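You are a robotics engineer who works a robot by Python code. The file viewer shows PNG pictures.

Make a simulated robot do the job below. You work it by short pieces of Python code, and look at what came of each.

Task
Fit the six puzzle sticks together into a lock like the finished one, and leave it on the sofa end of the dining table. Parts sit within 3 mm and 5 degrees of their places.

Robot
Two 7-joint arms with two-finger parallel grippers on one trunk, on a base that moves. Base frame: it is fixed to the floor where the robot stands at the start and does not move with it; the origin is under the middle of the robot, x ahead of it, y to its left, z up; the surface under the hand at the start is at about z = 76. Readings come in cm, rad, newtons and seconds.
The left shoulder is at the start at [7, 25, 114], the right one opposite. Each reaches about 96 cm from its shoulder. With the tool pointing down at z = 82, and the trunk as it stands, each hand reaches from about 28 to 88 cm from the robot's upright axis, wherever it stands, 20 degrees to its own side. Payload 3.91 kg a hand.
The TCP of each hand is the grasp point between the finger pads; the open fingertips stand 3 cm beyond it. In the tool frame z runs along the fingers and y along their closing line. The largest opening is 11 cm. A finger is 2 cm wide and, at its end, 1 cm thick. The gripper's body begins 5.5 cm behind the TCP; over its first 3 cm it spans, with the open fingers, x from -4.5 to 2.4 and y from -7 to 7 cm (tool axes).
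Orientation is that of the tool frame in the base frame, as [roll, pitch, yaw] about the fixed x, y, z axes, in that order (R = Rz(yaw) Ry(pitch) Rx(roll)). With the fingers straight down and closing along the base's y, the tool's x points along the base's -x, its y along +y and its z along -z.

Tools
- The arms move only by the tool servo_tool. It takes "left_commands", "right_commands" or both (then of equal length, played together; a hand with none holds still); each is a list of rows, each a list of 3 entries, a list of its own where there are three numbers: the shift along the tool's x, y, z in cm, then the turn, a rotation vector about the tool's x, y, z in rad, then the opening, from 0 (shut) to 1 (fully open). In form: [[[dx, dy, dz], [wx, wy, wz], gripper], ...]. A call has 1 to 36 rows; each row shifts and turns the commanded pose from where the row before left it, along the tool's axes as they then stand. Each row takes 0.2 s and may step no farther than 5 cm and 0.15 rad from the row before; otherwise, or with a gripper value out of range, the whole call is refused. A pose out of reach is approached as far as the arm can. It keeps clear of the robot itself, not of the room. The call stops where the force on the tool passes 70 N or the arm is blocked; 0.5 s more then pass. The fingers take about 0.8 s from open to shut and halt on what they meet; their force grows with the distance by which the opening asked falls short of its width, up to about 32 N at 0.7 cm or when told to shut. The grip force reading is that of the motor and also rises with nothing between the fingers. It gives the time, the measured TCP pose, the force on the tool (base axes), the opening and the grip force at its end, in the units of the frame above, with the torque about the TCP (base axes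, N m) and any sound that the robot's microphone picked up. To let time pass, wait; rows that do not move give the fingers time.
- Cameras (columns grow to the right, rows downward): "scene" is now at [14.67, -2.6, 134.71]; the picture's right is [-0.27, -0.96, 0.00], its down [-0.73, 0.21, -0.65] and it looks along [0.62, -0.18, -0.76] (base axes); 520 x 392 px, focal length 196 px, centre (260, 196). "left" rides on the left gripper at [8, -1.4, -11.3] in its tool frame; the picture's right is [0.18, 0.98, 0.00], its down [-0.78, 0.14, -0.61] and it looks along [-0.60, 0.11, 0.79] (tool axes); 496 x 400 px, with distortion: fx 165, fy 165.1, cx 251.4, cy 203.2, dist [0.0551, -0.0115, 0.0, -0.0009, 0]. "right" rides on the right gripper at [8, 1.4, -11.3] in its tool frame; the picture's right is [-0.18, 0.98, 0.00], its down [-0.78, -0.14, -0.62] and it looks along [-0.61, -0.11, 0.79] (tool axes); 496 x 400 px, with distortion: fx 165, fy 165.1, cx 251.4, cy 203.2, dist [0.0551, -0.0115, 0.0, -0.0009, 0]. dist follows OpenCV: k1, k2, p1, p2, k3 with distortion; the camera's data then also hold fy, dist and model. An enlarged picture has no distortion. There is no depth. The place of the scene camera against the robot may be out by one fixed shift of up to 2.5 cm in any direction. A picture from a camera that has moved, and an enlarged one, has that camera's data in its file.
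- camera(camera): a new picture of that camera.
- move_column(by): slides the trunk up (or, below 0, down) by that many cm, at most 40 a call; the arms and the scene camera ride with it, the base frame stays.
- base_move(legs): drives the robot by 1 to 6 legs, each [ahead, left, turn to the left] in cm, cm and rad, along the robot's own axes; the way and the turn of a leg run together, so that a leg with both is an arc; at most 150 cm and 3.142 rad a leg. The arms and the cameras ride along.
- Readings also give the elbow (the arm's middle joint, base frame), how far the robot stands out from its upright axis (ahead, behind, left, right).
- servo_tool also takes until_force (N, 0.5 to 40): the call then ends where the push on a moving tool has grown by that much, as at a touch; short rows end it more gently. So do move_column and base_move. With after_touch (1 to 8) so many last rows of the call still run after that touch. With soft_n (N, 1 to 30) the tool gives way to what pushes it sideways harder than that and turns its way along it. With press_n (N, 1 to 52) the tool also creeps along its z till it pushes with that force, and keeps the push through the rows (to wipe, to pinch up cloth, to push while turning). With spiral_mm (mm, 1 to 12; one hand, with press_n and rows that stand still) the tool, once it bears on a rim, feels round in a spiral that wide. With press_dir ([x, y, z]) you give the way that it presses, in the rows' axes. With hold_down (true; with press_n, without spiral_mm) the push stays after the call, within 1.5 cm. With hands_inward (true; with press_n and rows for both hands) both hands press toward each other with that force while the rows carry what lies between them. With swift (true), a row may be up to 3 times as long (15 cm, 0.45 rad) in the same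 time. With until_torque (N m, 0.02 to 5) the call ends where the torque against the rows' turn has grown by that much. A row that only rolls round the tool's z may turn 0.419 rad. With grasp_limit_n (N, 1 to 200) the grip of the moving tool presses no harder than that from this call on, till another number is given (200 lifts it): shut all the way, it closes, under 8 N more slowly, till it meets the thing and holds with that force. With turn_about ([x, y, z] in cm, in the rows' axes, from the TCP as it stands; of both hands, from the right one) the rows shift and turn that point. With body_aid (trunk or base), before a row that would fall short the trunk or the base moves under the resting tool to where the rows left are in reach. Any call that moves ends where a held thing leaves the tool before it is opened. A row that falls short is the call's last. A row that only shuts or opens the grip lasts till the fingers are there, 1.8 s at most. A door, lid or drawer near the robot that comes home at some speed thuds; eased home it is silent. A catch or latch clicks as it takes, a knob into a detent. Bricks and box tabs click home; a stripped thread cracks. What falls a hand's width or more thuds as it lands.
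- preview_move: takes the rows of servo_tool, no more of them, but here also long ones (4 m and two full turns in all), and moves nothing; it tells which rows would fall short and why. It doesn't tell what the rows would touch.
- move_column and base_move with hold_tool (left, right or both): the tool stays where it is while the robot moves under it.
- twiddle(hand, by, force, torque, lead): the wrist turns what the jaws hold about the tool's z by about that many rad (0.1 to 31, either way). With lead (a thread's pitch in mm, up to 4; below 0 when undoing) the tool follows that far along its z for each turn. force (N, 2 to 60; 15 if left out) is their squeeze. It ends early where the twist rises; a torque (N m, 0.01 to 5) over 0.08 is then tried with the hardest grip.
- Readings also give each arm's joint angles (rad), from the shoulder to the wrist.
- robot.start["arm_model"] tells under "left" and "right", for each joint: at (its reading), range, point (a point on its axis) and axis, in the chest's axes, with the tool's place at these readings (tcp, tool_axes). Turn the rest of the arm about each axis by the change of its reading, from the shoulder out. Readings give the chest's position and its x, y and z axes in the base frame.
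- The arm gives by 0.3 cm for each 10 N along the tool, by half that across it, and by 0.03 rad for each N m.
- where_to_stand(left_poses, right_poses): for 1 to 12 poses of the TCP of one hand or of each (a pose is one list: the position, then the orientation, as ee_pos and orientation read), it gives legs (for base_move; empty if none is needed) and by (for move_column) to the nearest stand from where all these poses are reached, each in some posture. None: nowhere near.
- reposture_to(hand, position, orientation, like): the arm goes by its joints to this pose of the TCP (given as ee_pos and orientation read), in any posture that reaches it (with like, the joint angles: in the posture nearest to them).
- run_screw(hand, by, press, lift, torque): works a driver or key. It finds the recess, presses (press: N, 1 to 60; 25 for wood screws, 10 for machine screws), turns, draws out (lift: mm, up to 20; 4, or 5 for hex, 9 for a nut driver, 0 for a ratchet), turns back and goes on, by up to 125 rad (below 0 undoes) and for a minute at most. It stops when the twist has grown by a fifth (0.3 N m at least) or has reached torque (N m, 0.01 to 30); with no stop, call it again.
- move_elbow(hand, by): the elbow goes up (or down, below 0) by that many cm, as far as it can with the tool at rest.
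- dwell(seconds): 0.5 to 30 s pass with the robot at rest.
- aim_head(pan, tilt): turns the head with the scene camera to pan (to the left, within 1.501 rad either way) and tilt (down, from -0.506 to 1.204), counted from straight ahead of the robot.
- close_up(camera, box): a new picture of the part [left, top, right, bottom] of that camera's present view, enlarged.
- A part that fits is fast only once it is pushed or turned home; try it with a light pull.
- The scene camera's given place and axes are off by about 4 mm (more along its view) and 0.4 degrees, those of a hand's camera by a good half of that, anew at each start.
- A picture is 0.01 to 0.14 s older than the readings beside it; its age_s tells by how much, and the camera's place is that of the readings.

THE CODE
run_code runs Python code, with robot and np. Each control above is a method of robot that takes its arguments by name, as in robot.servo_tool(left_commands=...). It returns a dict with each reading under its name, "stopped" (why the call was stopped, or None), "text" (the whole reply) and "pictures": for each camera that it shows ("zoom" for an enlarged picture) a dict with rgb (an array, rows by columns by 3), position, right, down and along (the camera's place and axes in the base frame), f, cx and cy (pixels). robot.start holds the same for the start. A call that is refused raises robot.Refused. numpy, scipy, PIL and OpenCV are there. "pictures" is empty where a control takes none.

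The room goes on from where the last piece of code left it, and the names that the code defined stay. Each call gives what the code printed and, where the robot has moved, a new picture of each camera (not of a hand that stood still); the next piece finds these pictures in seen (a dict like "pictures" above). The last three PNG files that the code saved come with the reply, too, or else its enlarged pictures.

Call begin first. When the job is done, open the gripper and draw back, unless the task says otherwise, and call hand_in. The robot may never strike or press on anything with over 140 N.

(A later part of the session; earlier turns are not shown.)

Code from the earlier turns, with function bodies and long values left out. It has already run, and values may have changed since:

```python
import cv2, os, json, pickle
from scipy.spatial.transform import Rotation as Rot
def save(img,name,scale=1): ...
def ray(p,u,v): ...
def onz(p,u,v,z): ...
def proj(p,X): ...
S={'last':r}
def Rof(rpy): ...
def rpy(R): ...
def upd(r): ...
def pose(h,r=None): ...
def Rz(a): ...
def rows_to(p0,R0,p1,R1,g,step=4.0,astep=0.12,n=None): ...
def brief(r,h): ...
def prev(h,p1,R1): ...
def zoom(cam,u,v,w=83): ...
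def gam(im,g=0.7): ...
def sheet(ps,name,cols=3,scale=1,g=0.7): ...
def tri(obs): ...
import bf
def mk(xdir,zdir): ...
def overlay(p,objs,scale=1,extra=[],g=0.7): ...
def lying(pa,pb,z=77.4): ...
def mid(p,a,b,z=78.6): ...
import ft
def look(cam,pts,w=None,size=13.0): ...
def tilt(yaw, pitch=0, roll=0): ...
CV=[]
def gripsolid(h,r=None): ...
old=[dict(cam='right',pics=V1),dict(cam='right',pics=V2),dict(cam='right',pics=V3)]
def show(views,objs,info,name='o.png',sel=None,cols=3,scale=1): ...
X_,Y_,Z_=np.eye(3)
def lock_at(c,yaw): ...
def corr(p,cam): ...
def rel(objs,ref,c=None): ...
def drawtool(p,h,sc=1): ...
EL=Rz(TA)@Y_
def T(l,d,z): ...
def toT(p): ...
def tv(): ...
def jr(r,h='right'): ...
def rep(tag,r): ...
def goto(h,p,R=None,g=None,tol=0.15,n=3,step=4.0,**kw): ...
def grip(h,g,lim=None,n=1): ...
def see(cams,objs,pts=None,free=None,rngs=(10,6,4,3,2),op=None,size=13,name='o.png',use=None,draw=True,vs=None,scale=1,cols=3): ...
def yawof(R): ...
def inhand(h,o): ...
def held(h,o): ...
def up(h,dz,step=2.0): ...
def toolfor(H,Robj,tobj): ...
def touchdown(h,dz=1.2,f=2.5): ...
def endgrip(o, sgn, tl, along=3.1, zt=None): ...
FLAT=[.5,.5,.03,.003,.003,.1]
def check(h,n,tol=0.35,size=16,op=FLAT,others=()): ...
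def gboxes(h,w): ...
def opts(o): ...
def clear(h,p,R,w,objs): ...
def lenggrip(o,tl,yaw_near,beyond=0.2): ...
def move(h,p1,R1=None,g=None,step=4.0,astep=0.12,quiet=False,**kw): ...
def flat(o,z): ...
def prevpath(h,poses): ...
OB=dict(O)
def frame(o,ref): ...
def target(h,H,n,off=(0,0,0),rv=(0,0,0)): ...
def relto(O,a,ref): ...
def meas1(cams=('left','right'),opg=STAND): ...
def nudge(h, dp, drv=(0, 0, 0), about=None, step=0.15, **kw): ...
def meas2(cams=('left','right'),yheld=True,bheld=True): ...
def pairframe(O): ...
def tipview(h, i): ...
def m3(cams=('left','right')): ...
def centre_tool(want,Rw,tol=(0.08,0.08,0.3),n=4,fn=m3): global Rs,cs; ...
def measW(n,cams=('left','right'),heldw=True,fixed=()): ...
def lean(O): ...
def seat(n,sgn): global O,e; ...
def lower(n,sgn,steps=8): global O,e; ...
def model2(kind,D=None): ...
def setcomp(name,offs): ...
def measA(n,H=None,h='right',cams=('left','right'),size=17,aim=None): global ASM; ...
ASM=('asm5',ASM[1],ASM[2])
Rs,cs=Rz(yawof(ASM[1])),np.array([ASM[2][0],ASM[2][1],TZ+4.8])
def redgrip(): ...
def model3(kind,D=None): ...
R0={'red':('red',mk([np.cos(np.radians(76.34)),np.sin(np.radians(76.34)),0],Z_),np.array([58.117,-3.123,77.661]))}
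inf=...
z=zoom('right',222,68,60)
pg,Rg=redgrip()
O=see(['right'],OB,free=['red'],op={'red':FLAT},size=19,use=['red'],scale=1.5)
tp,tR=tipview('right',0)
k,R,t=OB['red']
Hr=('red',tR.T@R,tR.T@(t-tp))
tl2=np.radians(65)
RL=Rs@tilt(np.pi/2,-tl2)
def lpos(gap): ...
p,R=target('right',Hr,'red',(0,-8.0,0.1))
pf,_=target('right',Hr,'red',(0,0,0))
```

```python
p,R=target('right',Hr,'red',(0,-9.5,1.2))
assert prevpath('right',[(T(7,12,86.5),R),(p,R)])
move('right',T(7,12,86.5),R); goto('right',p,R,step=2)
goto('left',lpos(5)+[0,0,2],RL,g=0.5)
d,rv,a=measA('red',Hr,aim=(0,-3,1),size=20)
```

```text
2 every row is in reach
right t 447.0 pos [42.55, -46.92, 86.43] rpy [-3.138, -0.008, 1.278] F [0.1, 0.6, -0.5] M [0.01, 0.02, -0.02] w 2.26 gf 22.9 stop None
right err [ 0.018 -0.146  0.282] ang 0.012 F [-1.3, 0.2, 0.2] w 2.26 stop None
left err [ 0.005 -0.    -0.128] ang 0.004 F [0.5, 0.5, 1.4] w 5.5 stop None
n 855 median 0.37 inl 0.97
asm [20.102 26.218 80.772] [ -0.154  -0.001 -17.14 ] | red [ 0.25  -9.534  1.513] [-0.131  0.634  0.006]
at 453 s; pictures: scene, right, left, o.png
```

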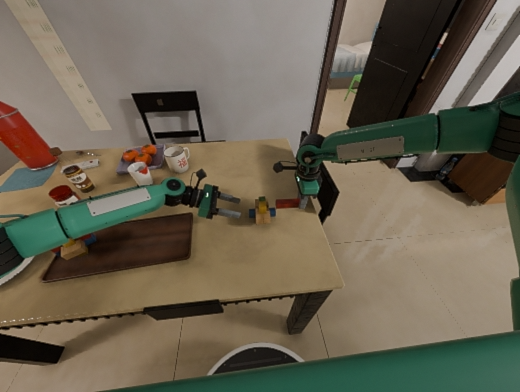

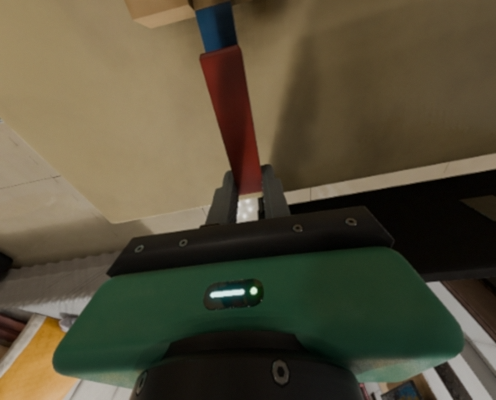

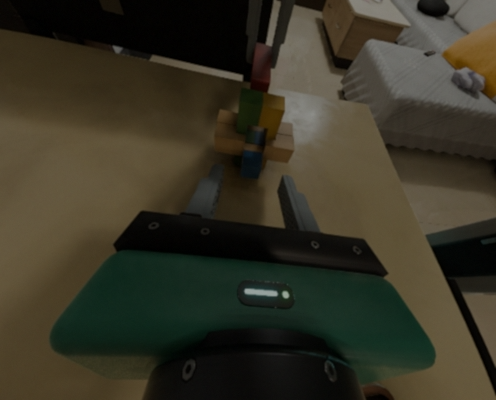

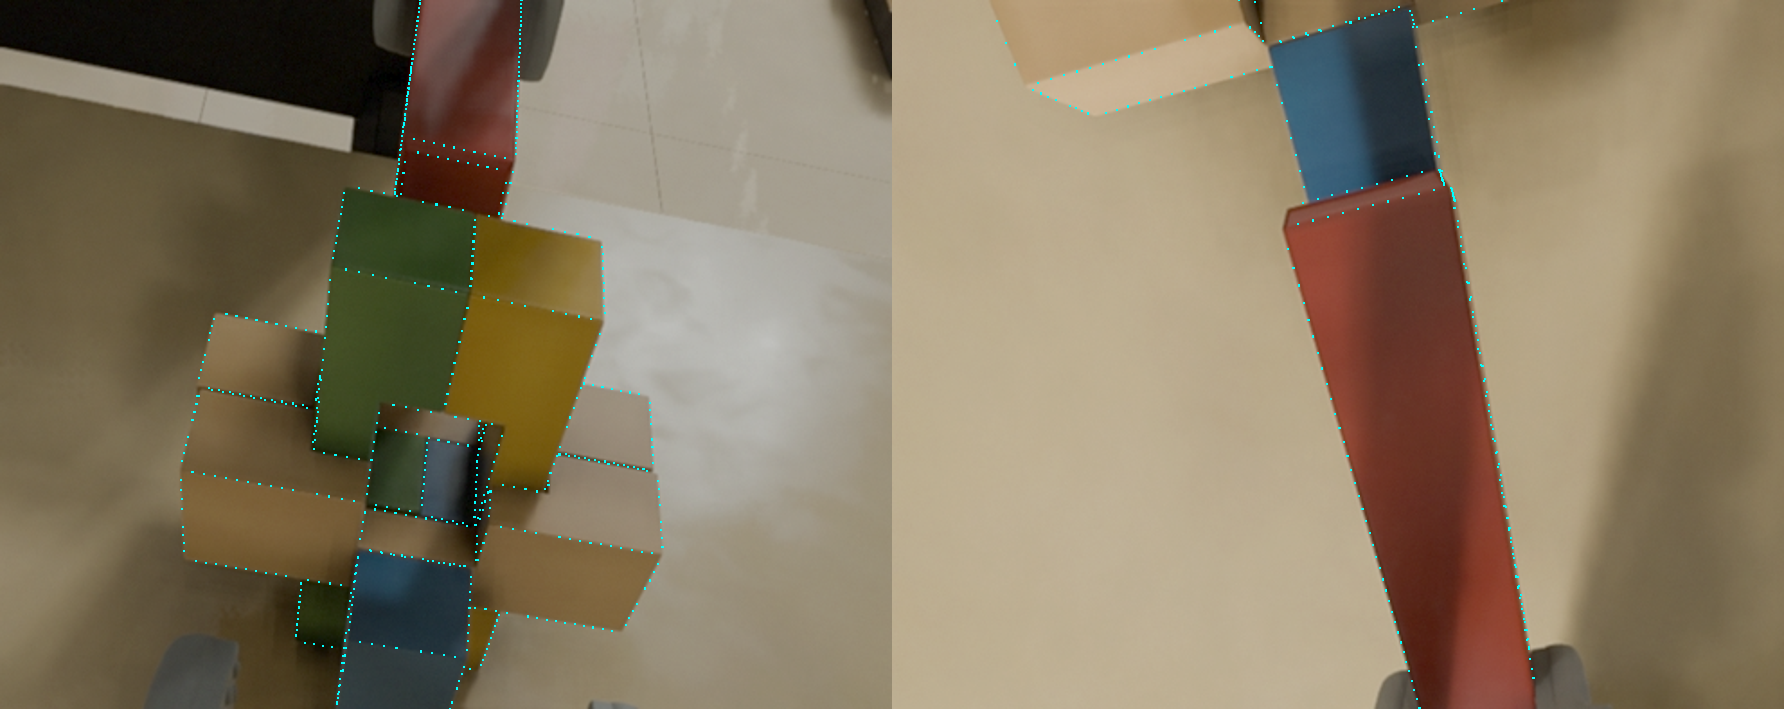

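```python
Hr=inhand('right',OB['red'])
nudge('right',np.array([0,-7.8,0.35])-d,-rv*[1,1,1],about=OB['red'][2],step=0.5)
d,rv,a=measA('red',Hr,aim=(0,-2.5,1),size=20)
v=look('scene',[ASM[2]+[0,0,0]],w=87); ps=v['pics'][0]
Rc,oc=ft.campose(ps,np.zeros(6)); objs=[ASM,OB['red']]; sol=[(bf.model(k)[0],R,t) for k,R,t in objs]+[gripsolid('right'),gripsolid('left')]
Xs=np.vstack([opts(o) for o in objs]); Xs=Xs[~bf.hidden(Xs,oc,sol)]; uv=bf.pj(ps,Xs,Rc,oc)
im=ps['rgb'].astype(np.float32); gm=np.sqrt(sum(cv2.Sobel(cv2.GaussianBlur(im[...,c],(0,0),1.2),cv2.CV_32F,i,1-i)**2 for c in range(3) for i in(0,1)))**0.5
best=max((gm[np.clip((uv[:,1]+dv).astype(int),0,391),np.clip((uv[:,0]+du).astype(int),0,519)].mean(),du,dv) for du in range(-60,61) for dv in range(-60,61)); print(best)
zc=(ASM[2]-oc)@Rc[:,2]; ft.HE['scene']=np.array([-best[1]*zc/ps['f'],-best[2]*zc/ps['f'],0,0,0,0])
d,rv,a=measA('red',Hr,aim=(0,-2.5,1),size=20,cams=('left','right','scene')); print(S['info']['dv'])
```

```text
n 922 median 0.33 inl 0.96
asm [20.062 26.275 80.775] [ -0.148   0.01  -17.171] | red [-0.037 -7.432  0.283] [-0.549  0.633  0.149]
(np.float32(11.051125), -12, -15)
n 1616 median 0.37 inl 0.96
asm [20.05  26.277 80.776] [ -0.234   0.06  -17.119] | red [-0.039 -7.427  0.266] [-0.171  0.335  0.012]
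[[-0.026  0.013 -0.101  0.     0.002  0.001]
 [ 0.01  -0.018  0.083  0.001 -0.002 -0.   ]
 [-0.276  0.057  0.005  0.003 -0.005 -0.004]]
at 454 s; pictures: scene, right, o.png
```

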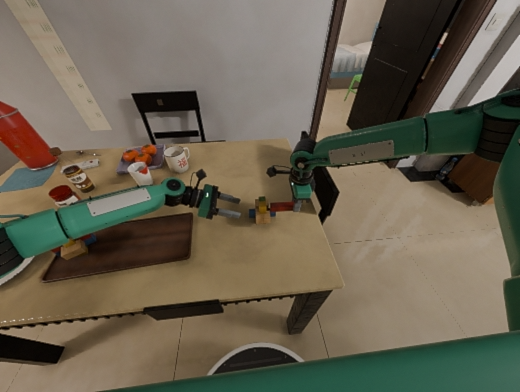

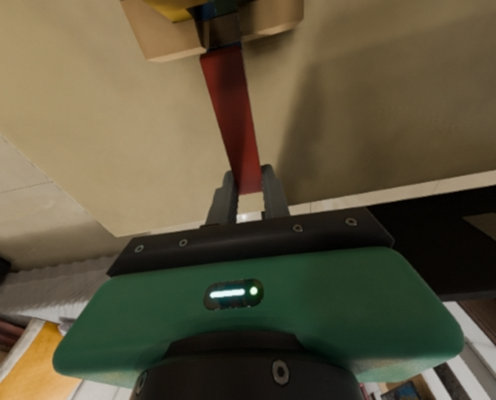

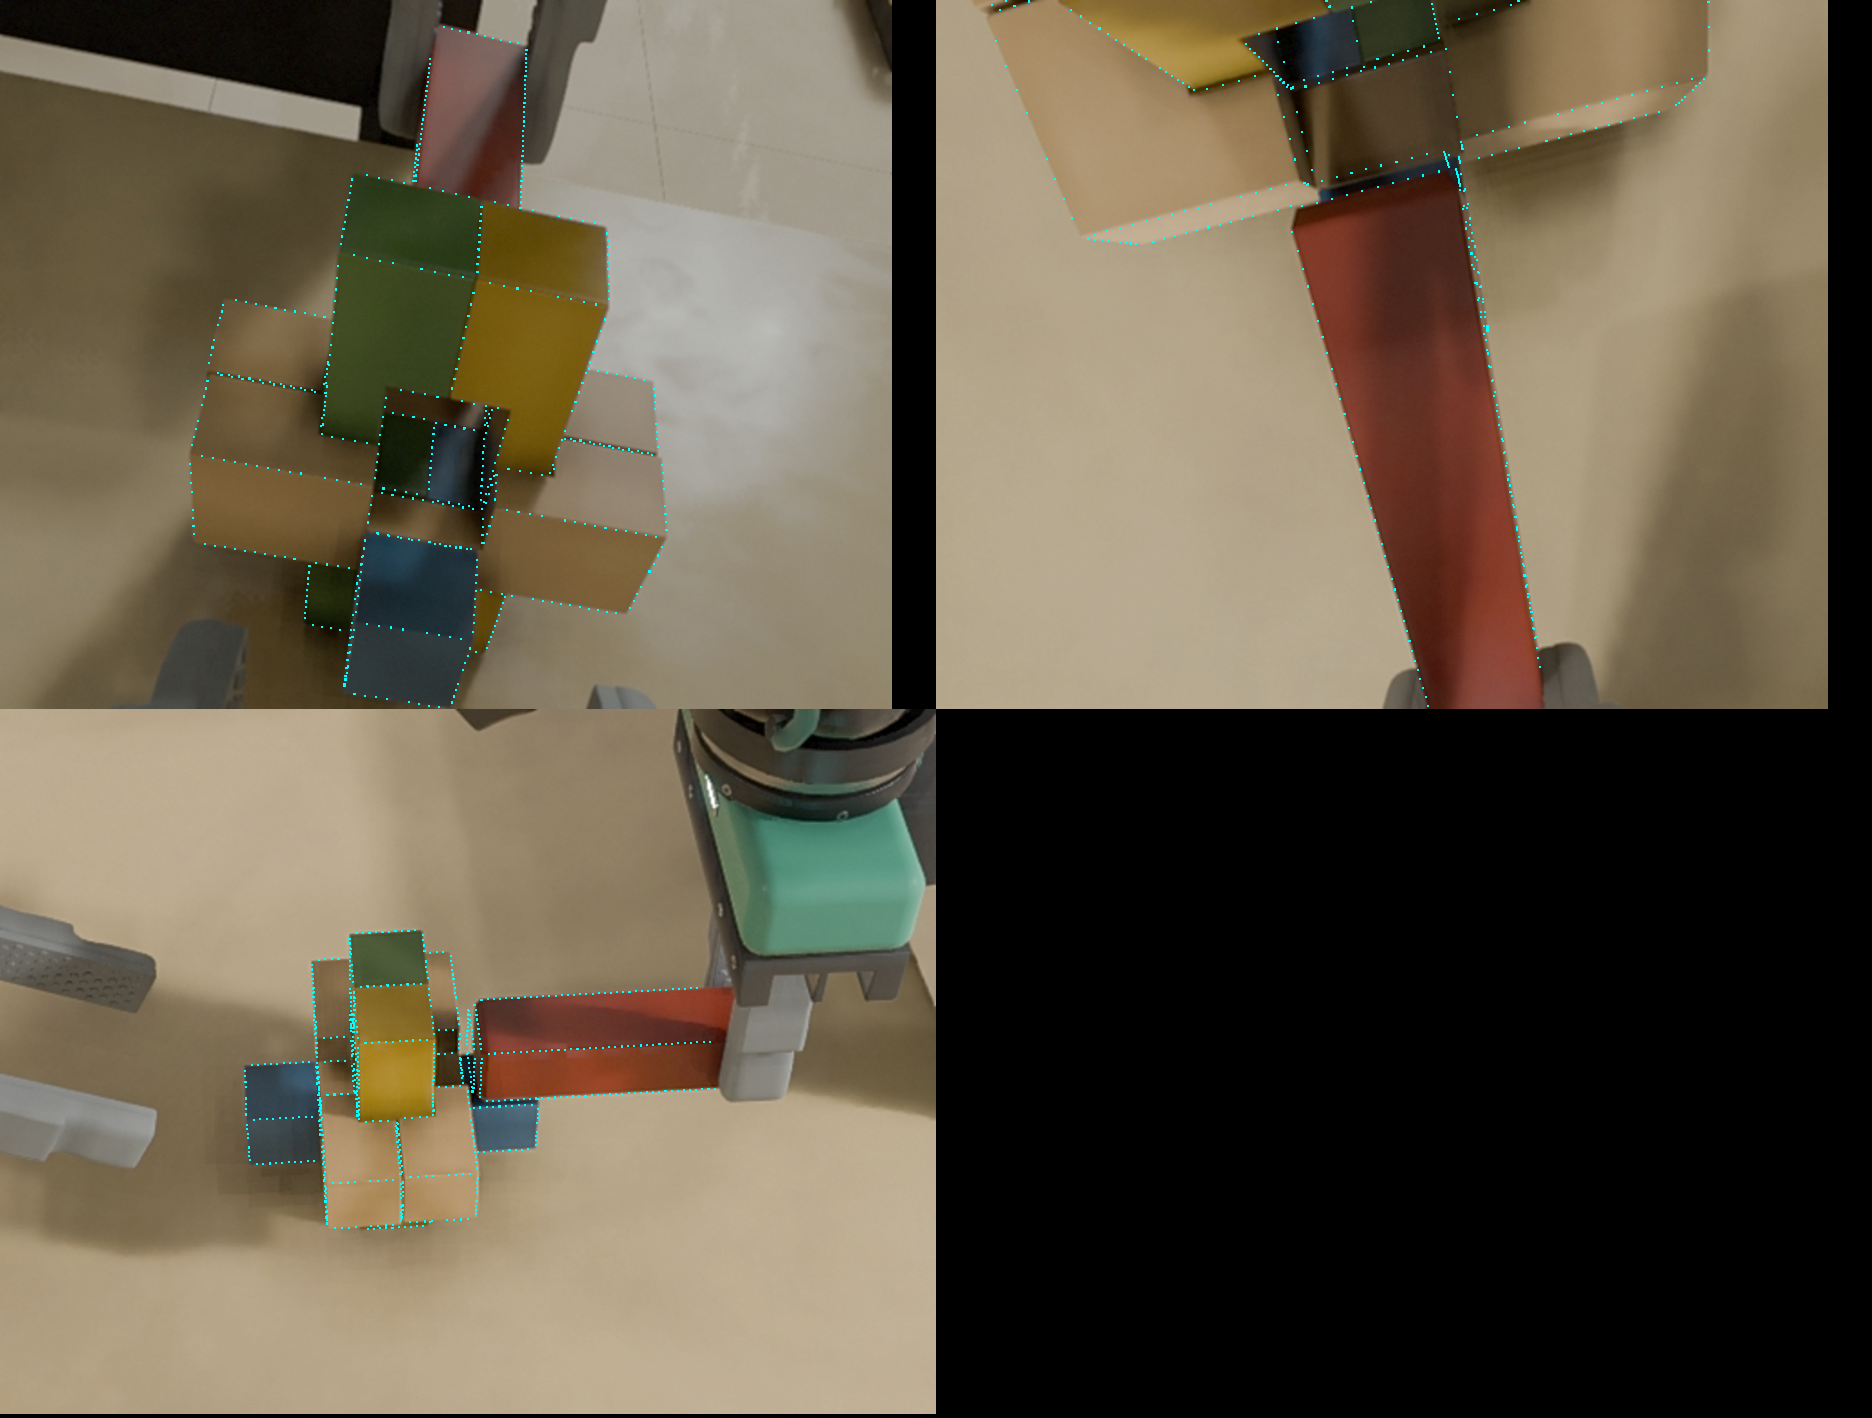

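```python
ALL=('left','right','scene')
Hr=inhand('right',OB['red'])
goto('left',lpos(0.9),RL,step=1.5)
def ltip():
    tp,tR=tipview('left',0); Ra,ca=ASM[1:]; c=Ra.T@(tp+tR@[1,0,3]-ca); er=np.degrees(Rot.from_matrix(Ra.T@tR@tilt(np.pi/2,-tl2).T).as_rotvec()); print('left corner',c,er); return c,er
d,rv,a=measA('red',Hr,aim=(0,-1.5,1),size=20,cams=ALL); c,er=ltip()
for gap in (0.35,0.12):
    nudge('left',np.array([0,2.37+gap,0.65])-c,(0,0,-er[2]),about=ASM[2],step=0.15)
    d,rv,a=measA('red',Hr,aim=(0,-1.5,1),size=20,cams=ALL); c,er=ltip()
    if abs(a[0])>0.7: break
```

```text
left err [-0.023 -0.123 -0.148] ang 0.009 F [0.9, -0.1, 0.5] w 5.5 stop None
n 1584 median 0.39 inl 0.95
asm [20.06  26.251 80.77 ] [ -0.326   0.048 -17.068] | red [-0.022 -7.462  0.246] [0.11  0.548 0.025]
left corner [-0.098  3.18   0.66 ] [ 0.044  0.375 -0.516]
n 1576 median 0.38 inl 0.96
asm [20.046 26.284 80.765] [ -0.383   0.172 -17.064] | red [-0.048 -7.458  0.257] [-0.04   0.37   0.033]
left corner [-0.083  2.718  0.667] [0.237 0.126 0.086]
n 1573 median 0.37 inl 0.96
asm [20.029 26.243 80.767] [ -0.372   0.094 -17.077] | red [-0.036 -7.46   0.252] [0.102 0.506 0.034]
left corner [0.14  2.501 0.746] [0.22  0.213 0.138]
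at 459 s; pictures: scene, left, o.png
```

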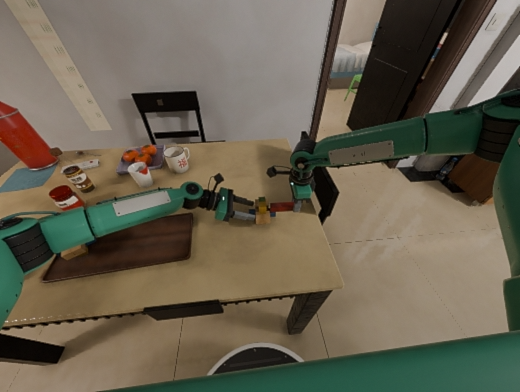

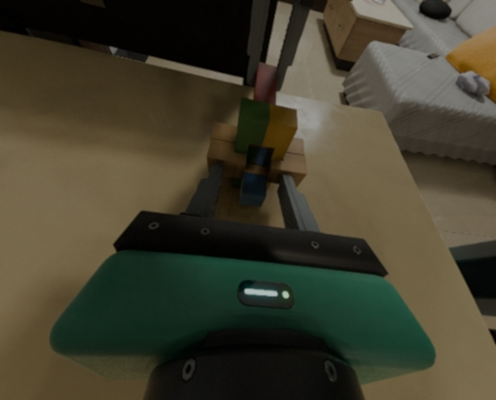

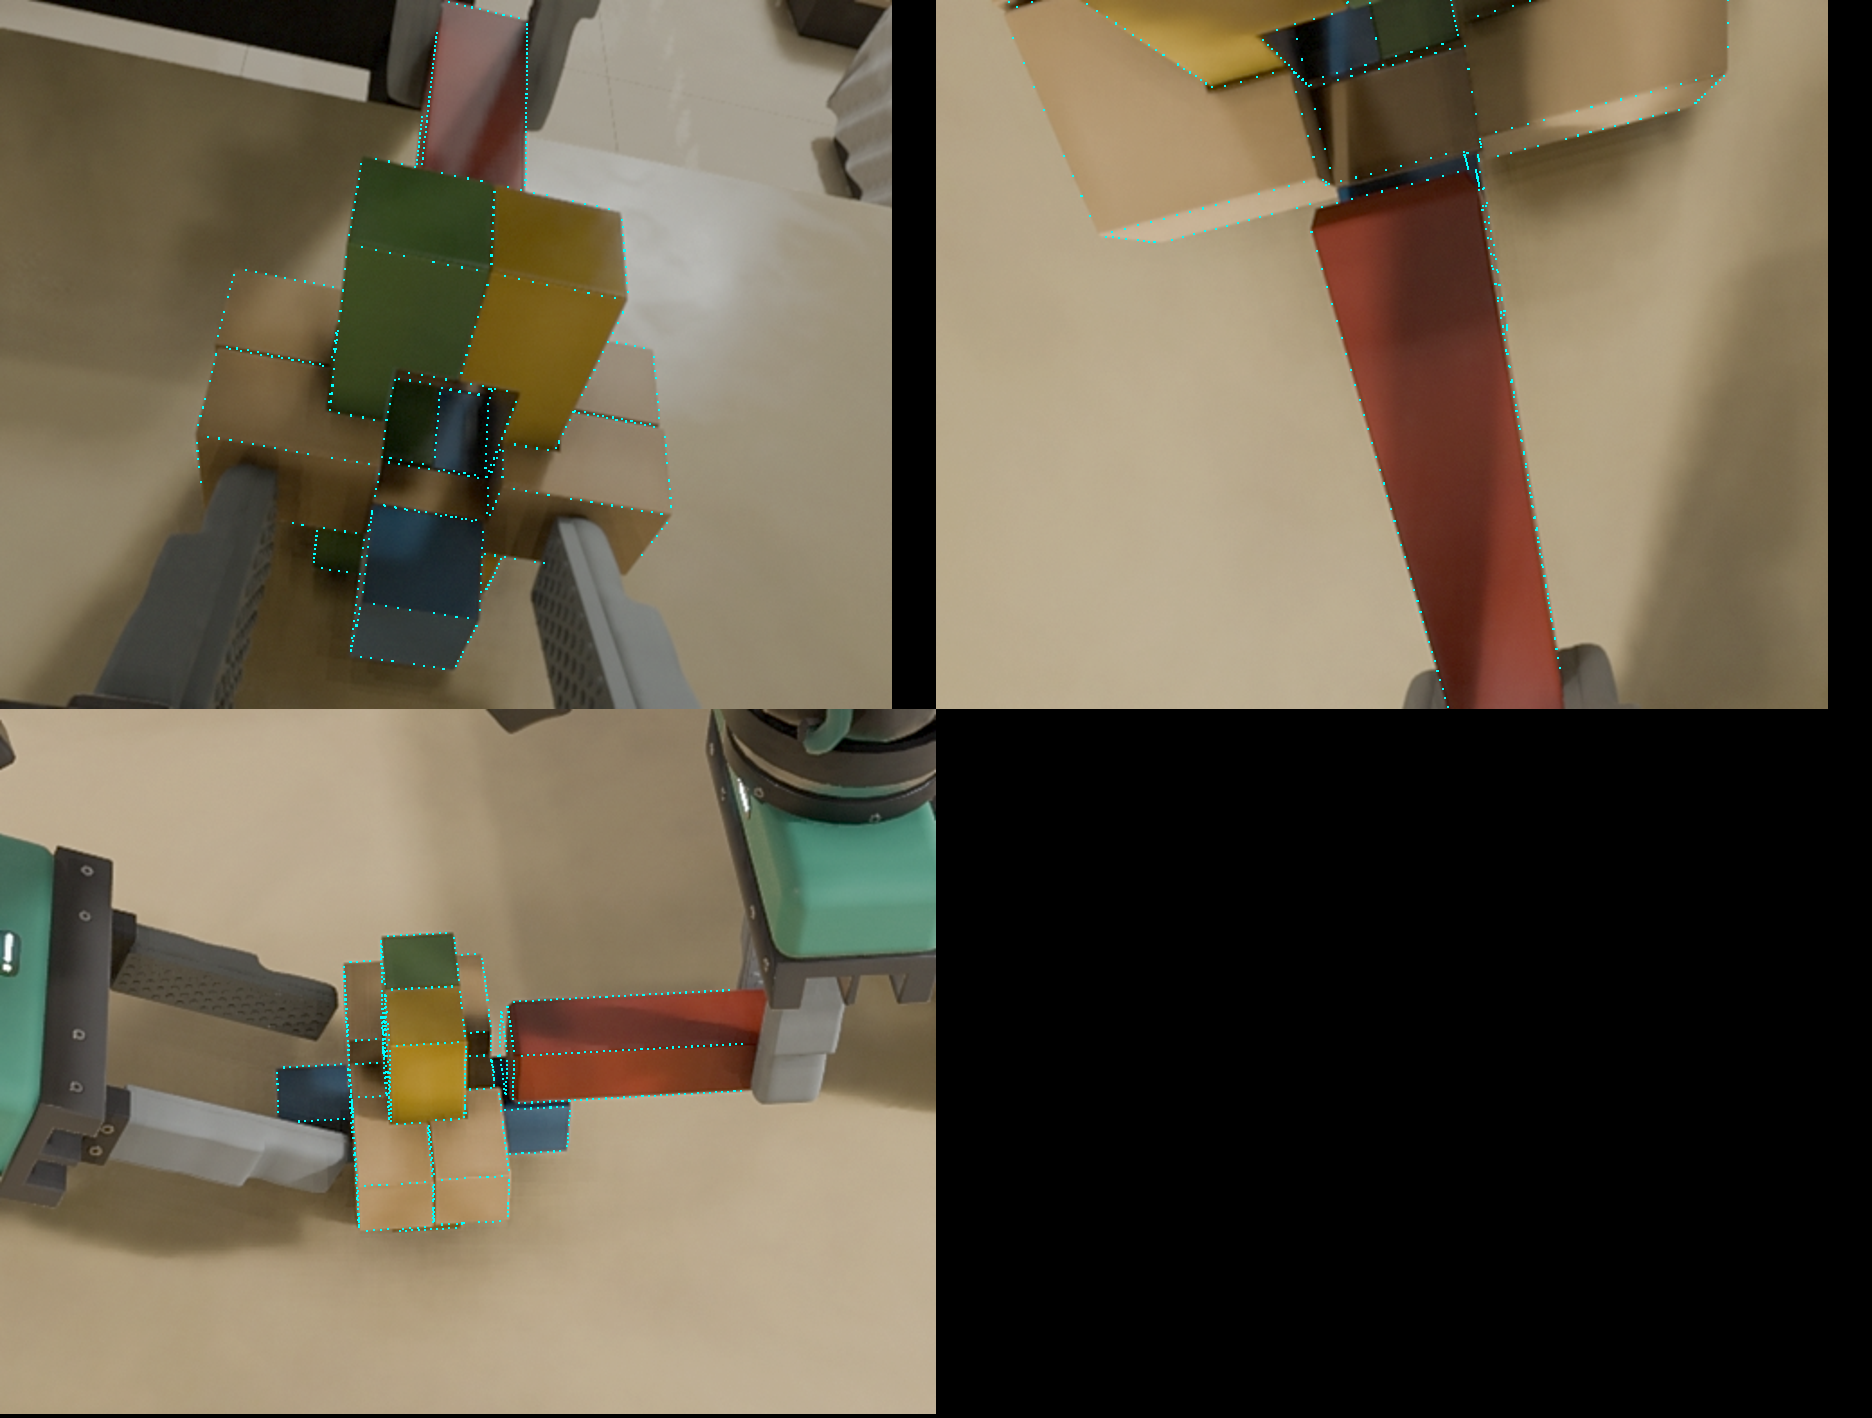

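```python
nudge('left',[0,-0.12,0],step=0.1)
d,rv,a=measA('red',Hr,aim=(0,-1.5,1),size=20,cams=ALL); c,er=ltip()
def tipoff(d,rv): # offset of red's leading end
    r_=np.radians(rv); return d+np.cross(r_,[0,4.8,0])
for wy in (-7.4,-7.0,-6.6,-6.25):
    for i in range(3):
        e_=tipoff(d,rv)
        r=nudge('right',[0.0-e_[0],wy-d[1],0.05-e_[2]],step=0.15,until_force=4)
        d,rv,a=measA('red',Hr,aim=(0,-1.5,1),size=20,cams=ALL); e_=tipoff(d,rv); print('   tip',e_,r['stopped'],r['right_ft_force'],r['left_ft_force'])
        if r['stopped'] or (abs(e_[0])<0.07 and abs(e_[2]-0.04)<(0.06 if wy>-6.3 else 0.1)): break
    if r['stopped'] or abs(a[0])>2.5: break
```

```text
n 1561 median 0.37 inl 0.96
asm [20.027 26.256 80.771] [ -0.384   0.071 -17.134] | red [-0.04  -7.46   0.254] [0.142 0.525 0.053]
left corner [0.061 2.435 0.59 ] [0.247 0.228 0.291]
n 1552 median 0.39 inl 0.95
asm [20.039 26.213 80.78 ] [ -0.401   0.157 -17.195] | red [ 0.046 -7.479 -0.035] [0.129 0.418 0.005]
   tip [ 0.045 -7.479 -0.025] None [1.1, -0.6, -0.1] [0.3, -0.8, 0.0]
n 1592 median 0.37 inl 0.96
asm [20.058 26.194 80.787] [ -0.217   0.065 -17.183] | red [ 0.057 -7.262  0.162] [0.327 0.401 0.005]
   tip [ 0.056 -7.262  0.19 ] None [0.2, -0.5, -0.6] [0.2, 0.5, -0.9]
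n 1576 median 0.38 inl 0.95
asm [20.047 26.237 80.797] [ -0.286   0.127 -17.244] | red [-0.027 -6.886 -0.075] [0.608 0.378 0.037]
   tip [-0.03  -6.886 -0.024] None [0.2, 0.1, 0.0] [-0.1, -0.2, -0.4]
n 1591 median 0.39 inl 0.94
asm [19.976 26.209 80.809] [ -0.27    0.029 -17.258] | red [-0.022 -6.367  0.145] [-0.213  0.711  0.218]
   tip [-0.041 -6.367  0.127] None [0.0, 0.3, -0.5] [1.0, 0.4, 0.7]
n 1600 median 0.4 inl 0.95
asm [20.037 26.24  80.809] [ -0.246  -0.033 -17.307] | red [-0.02  -6.339  0.02 ] [-0.002  0.815  0.224]
   tip [-0.038 -6.339  0.02 ] None [0.1, -0.2, -0.7] [-0.4, 1.0, -0.4]
at 464 s; pictures: scene, right, o.png
```

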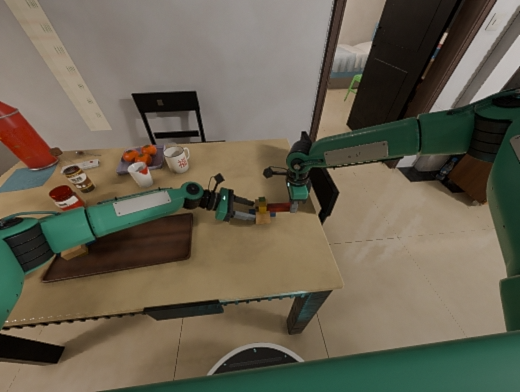

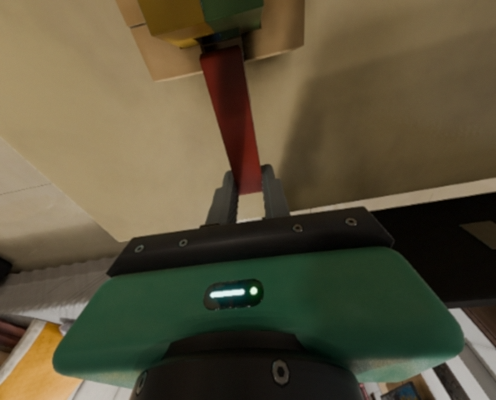

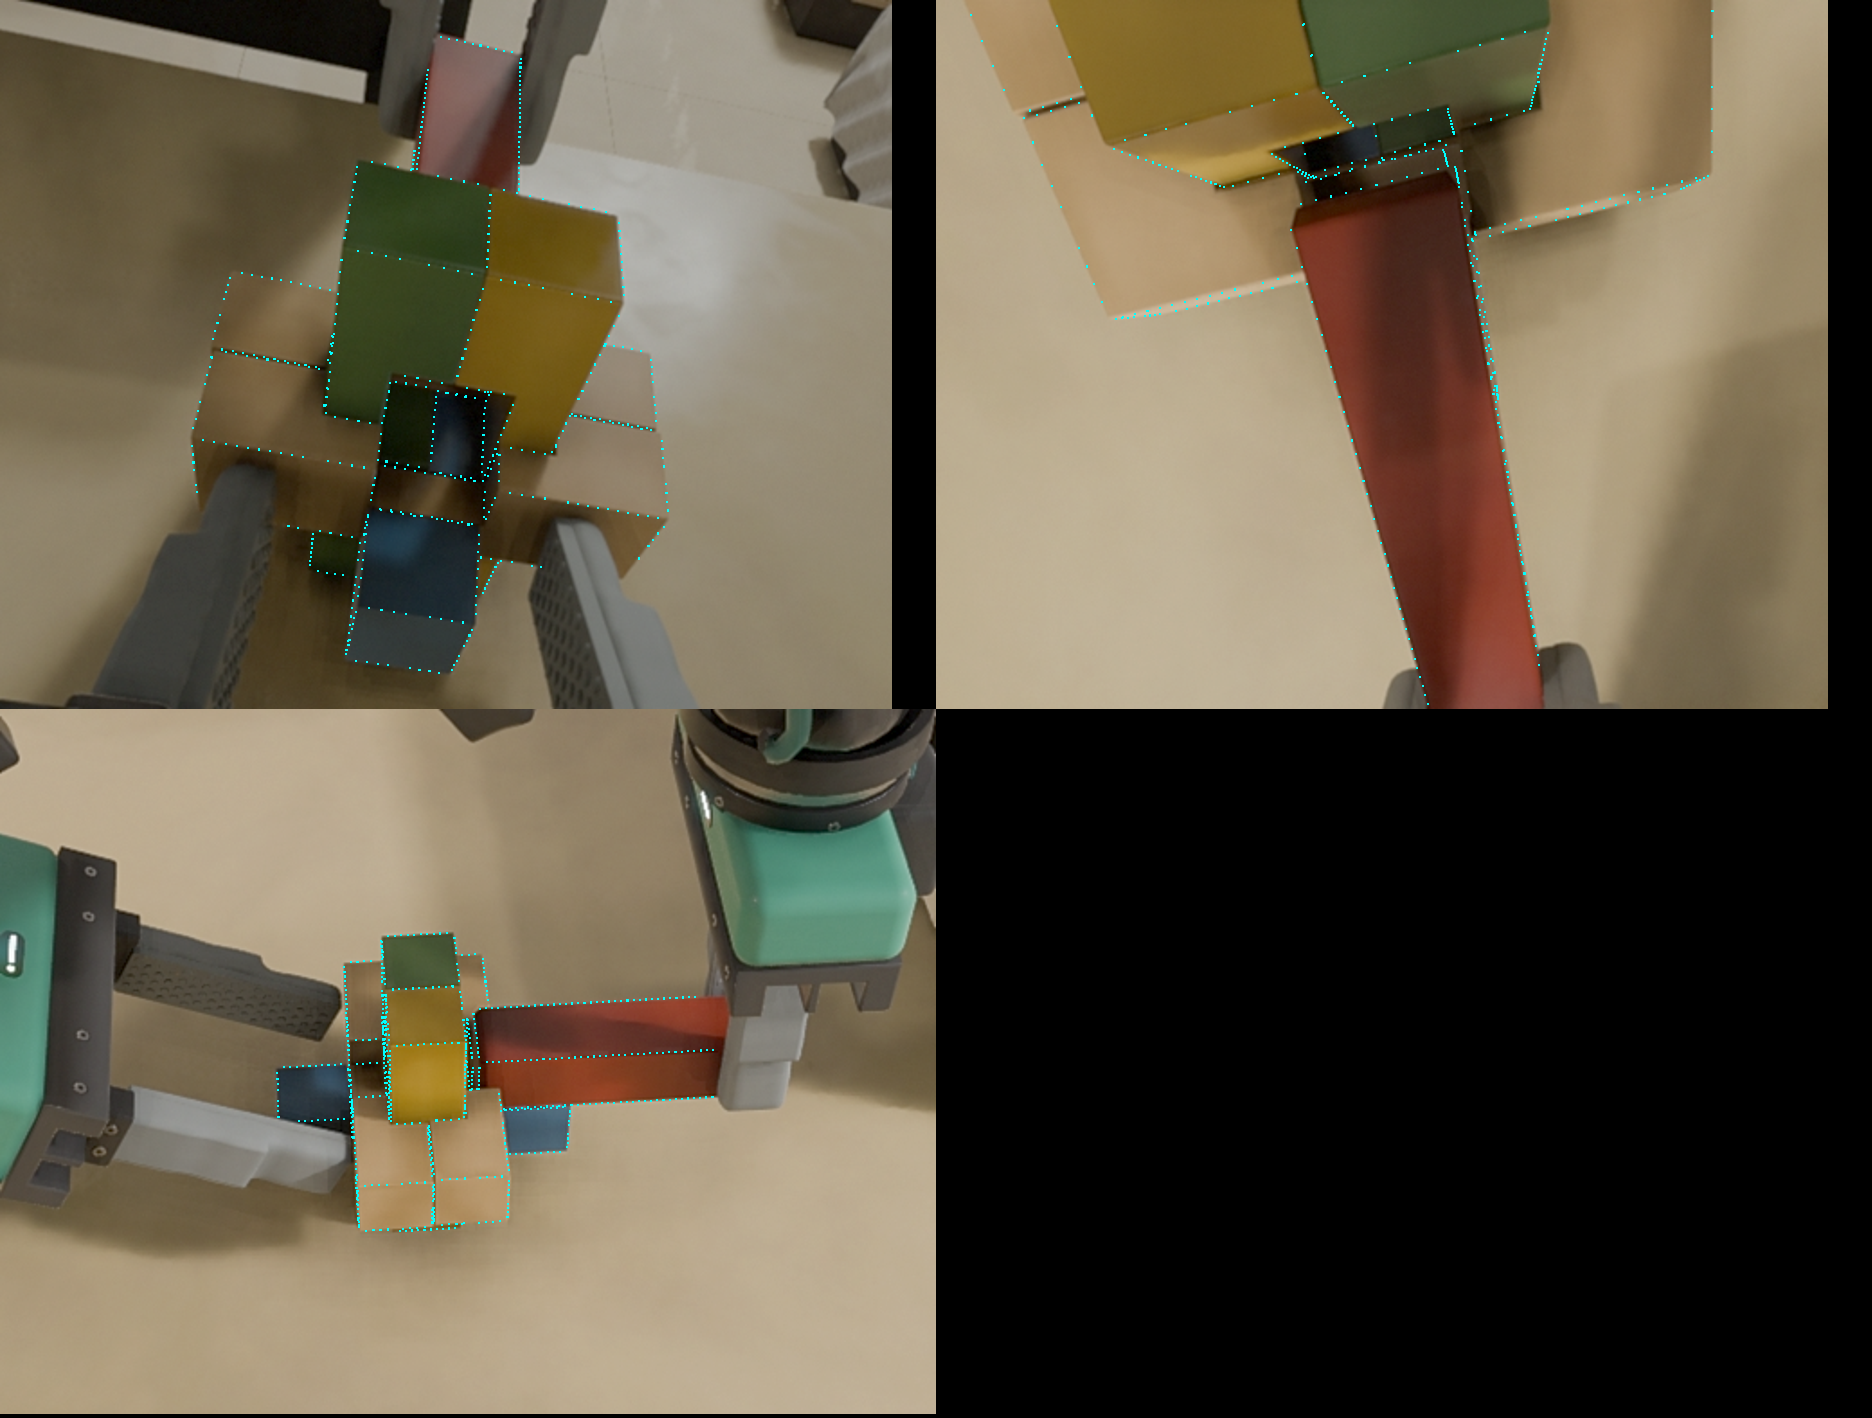

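```python
def push(to,stepy=0.4,n=12,f=5):
    global d,rv,a
    for i in range(n):
        if d[1]>to-0.1: return True
        e_=tipoff(d,rv) if d[1]<-5 else d
        dx=-0.7*(e_[0]+0.015)-(np.radians(a[1])*6*0.7 if abs(a[1])>0.5 else 0)
        dz=0.7*(0.01-e_[2])-(0.7*(ASM[2][2]-80.8) if ASM[2][2]>80.87 else 0)
        r=nudge('right',[dx,min(stepy,to-d[1]),dz],step=0.15,until_force=f)
        d,rv,a=measA('red',Hr,aim=(0,-1.0,1),size=20,cams=ALL); print('   ',r['stopped'],r['right_ft_force'],r['left_ft_force'])
        if r['stopped'] or max(abs(a[:2]))>2.5: return False
push(-4.6)
```

```text
n 1532 median 0.41 inl 0.95
asm [20.015 26.198 80.801] [ -0.102   0.024 -17.454] | red [ 0.035 -5.975  0.01 ] [0.001 0.86  0.377]
    None [0.0, -0.5, -0.5] [-0.2, -0.1, 0.1]
n 1418 median 0.41 inl 0.95
asm [20.028 26.225 80.801] [ -0.134   0.097 -17.102] | red [-0.005 -5.656 -0.068] [ 0.295  0.356 -0.146]
    None [-0.2, -0.4, -0.2] [0.1, 0.0, -0.2]
n 1405 median 0.46 inl 0.94
asm [19.963 26.177 80.808] [ -0.337   0.061 -17.333] | red [-0.008 -5.326 -0.075] [0.35  0.47  0.115]
    None [0.1, 0.2, -0.7] [0.4, -0.1, -0.1]
n 1414 median 0.4 inl 0.94
asm [20.077 26.217 80.806] [ -0.174  -0.336 -17.323] | red [-0.051 -5.012 -0.011] [0.128 0.892 0.018]
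    None [0.1, -0.8, 0.5] [-0.8, 0.1, 0.1]
n 1448 median 0.41 inl 0.96
asm [20.089 26.2   80.817] [ -1.333  -0.499 -17.149] | red [-0.041 -4.622 -0.087] [ 1.503  0.851 -0.229]
    None [0.4, -0.7, -1.8] [0.3, -0.2, 0.0]
at 469 s; pictures: scene, right, o.png
```

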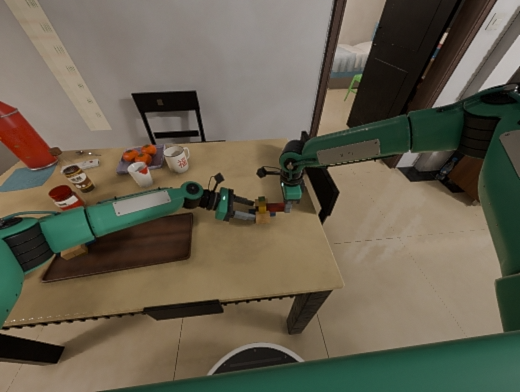

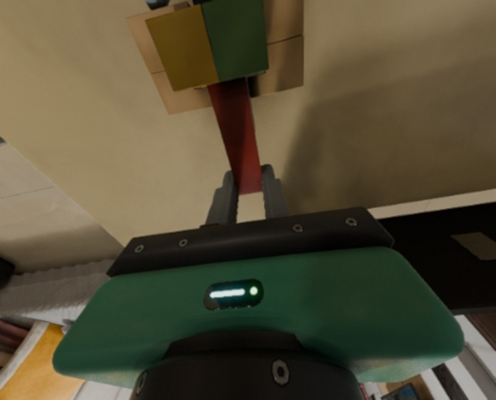

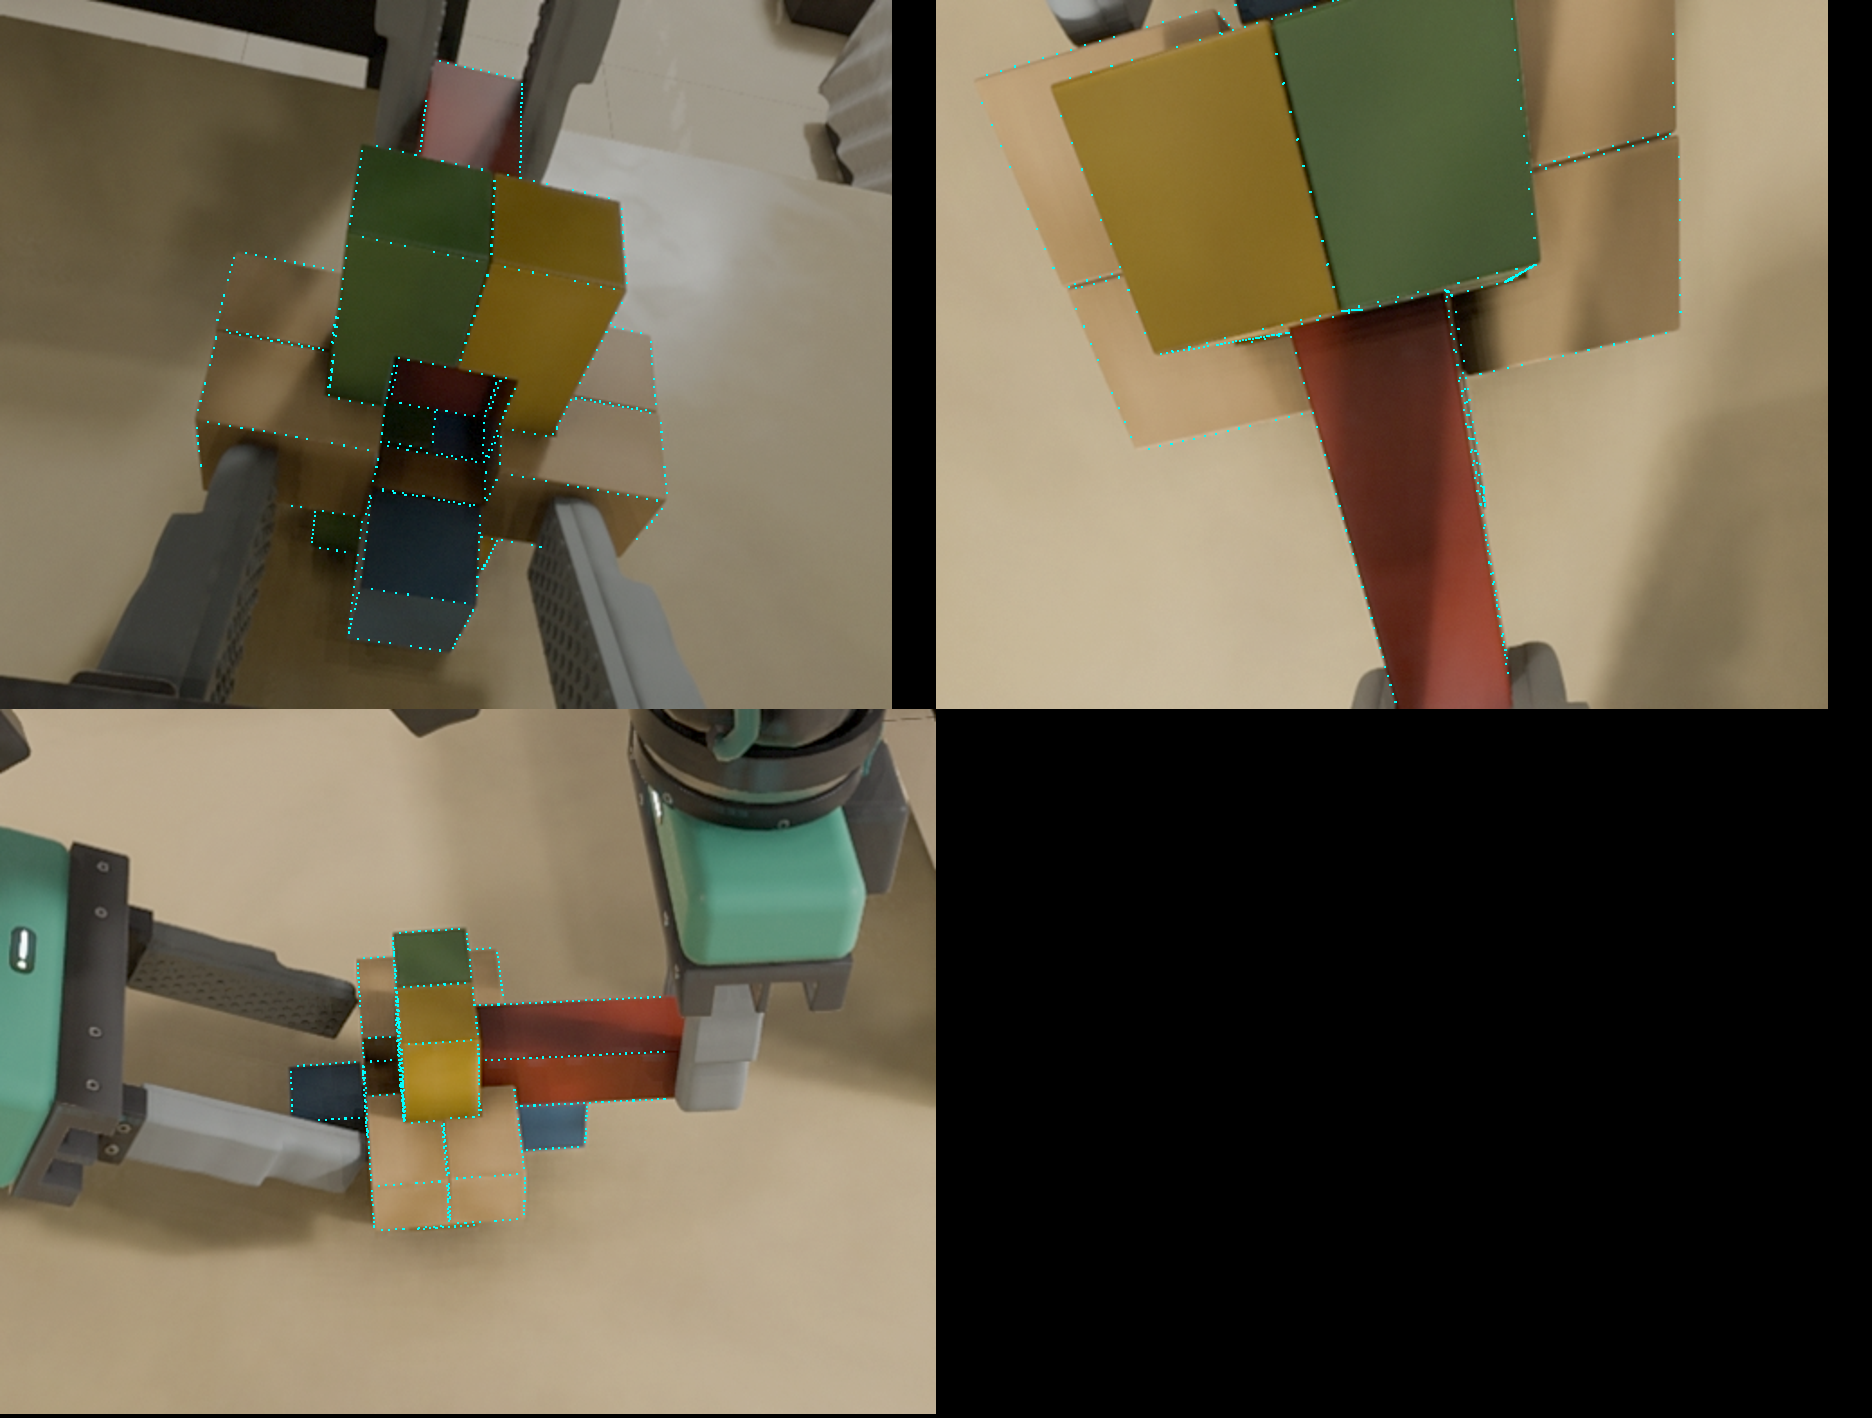

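```python
def push(to,stepy=0.5,n=14,f=5):
    global d,rv,a
    for i in range(n):
        if d[1]>to-0.1: return True
        e_=d+np.cross(np.radians(rv),[0,-d[1],0])
        dx=-0.7*(e_[0]+0.015)-(np.radians(a[1])*6*0.7 if abs(a[1])>0.45 else 0)
        dz=0.7*(0.0-e_[2])-(0.7*(ASM[2][2]-80.81) if ASM[2][2]>80.87 else 0)
        r=nudge('right',[dx,min(stepy,to-d[1]),dz],step=0.15,until_force=f)
        d,rv,a=measA('red',Hr,aim=(0,0,1),size=20,cams=ALL); print('   ',r['stopped'],r['right_ft_force'],r['left_ft_force'])
        if r['stopped'] or max(abs(a[:2]))>2.8: return False
print(push(-2.0))
```

```text
n 1382 median 0.41 inl 0.96
asm [20.087 26.299 80.823] [ -1.511  -0.264 -16.91 ] | red [-0.036 -4.057 -0.096] [ 1.597  0.085 -0.584]
    None [-0.4, -0.3, -0.7] [-0.7, 0.8, 0.3]
n 1452 median 0.42 inl 0.95
asm [20.14  26.251 80.848] [ -0.122  -0.454 -16.889] | red [-0.042 -3.614 -0.012] [ 0.081  0.169 -0.504]
    None [0.1, 0.2, -2.2] [0.3, 0.9, 0.5]
n 1403 median 0.42 inl 0.93
asm [20.11  26.26  80.843] [ -0.219  -0.386 -16.81 ] | red [-0.033 -3.046  0.015] [ 0.549  0.092 -0.459]
    None [-1.3, -0.3, -0.8] [-0.1, 0.6, 0.4]
n 1280 median 0.44 inl 0.92
asm [20.089 26.326 80.846] [ -0.241  -0.24  -16.886] | red [-0.023 -2.291  0.01 ] [-0.697  0.127 -0.592]
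    None [0.4, 0.4, -1.8] [-0.1, 0.2, -0.2]
n 1347 median 0.45 inl 0.92
asm [20.124 26.292 80.84 ] [ -0.046  -0.669 -16.856] | red [-0.033 -2.047  0.024] [-0.885  0.355 -0.474]
    None [0.0, -0.2, -1.1] [-0.1, 0.7, -0.2]
True
at 475 s; pictures: scene, right, o.png
```

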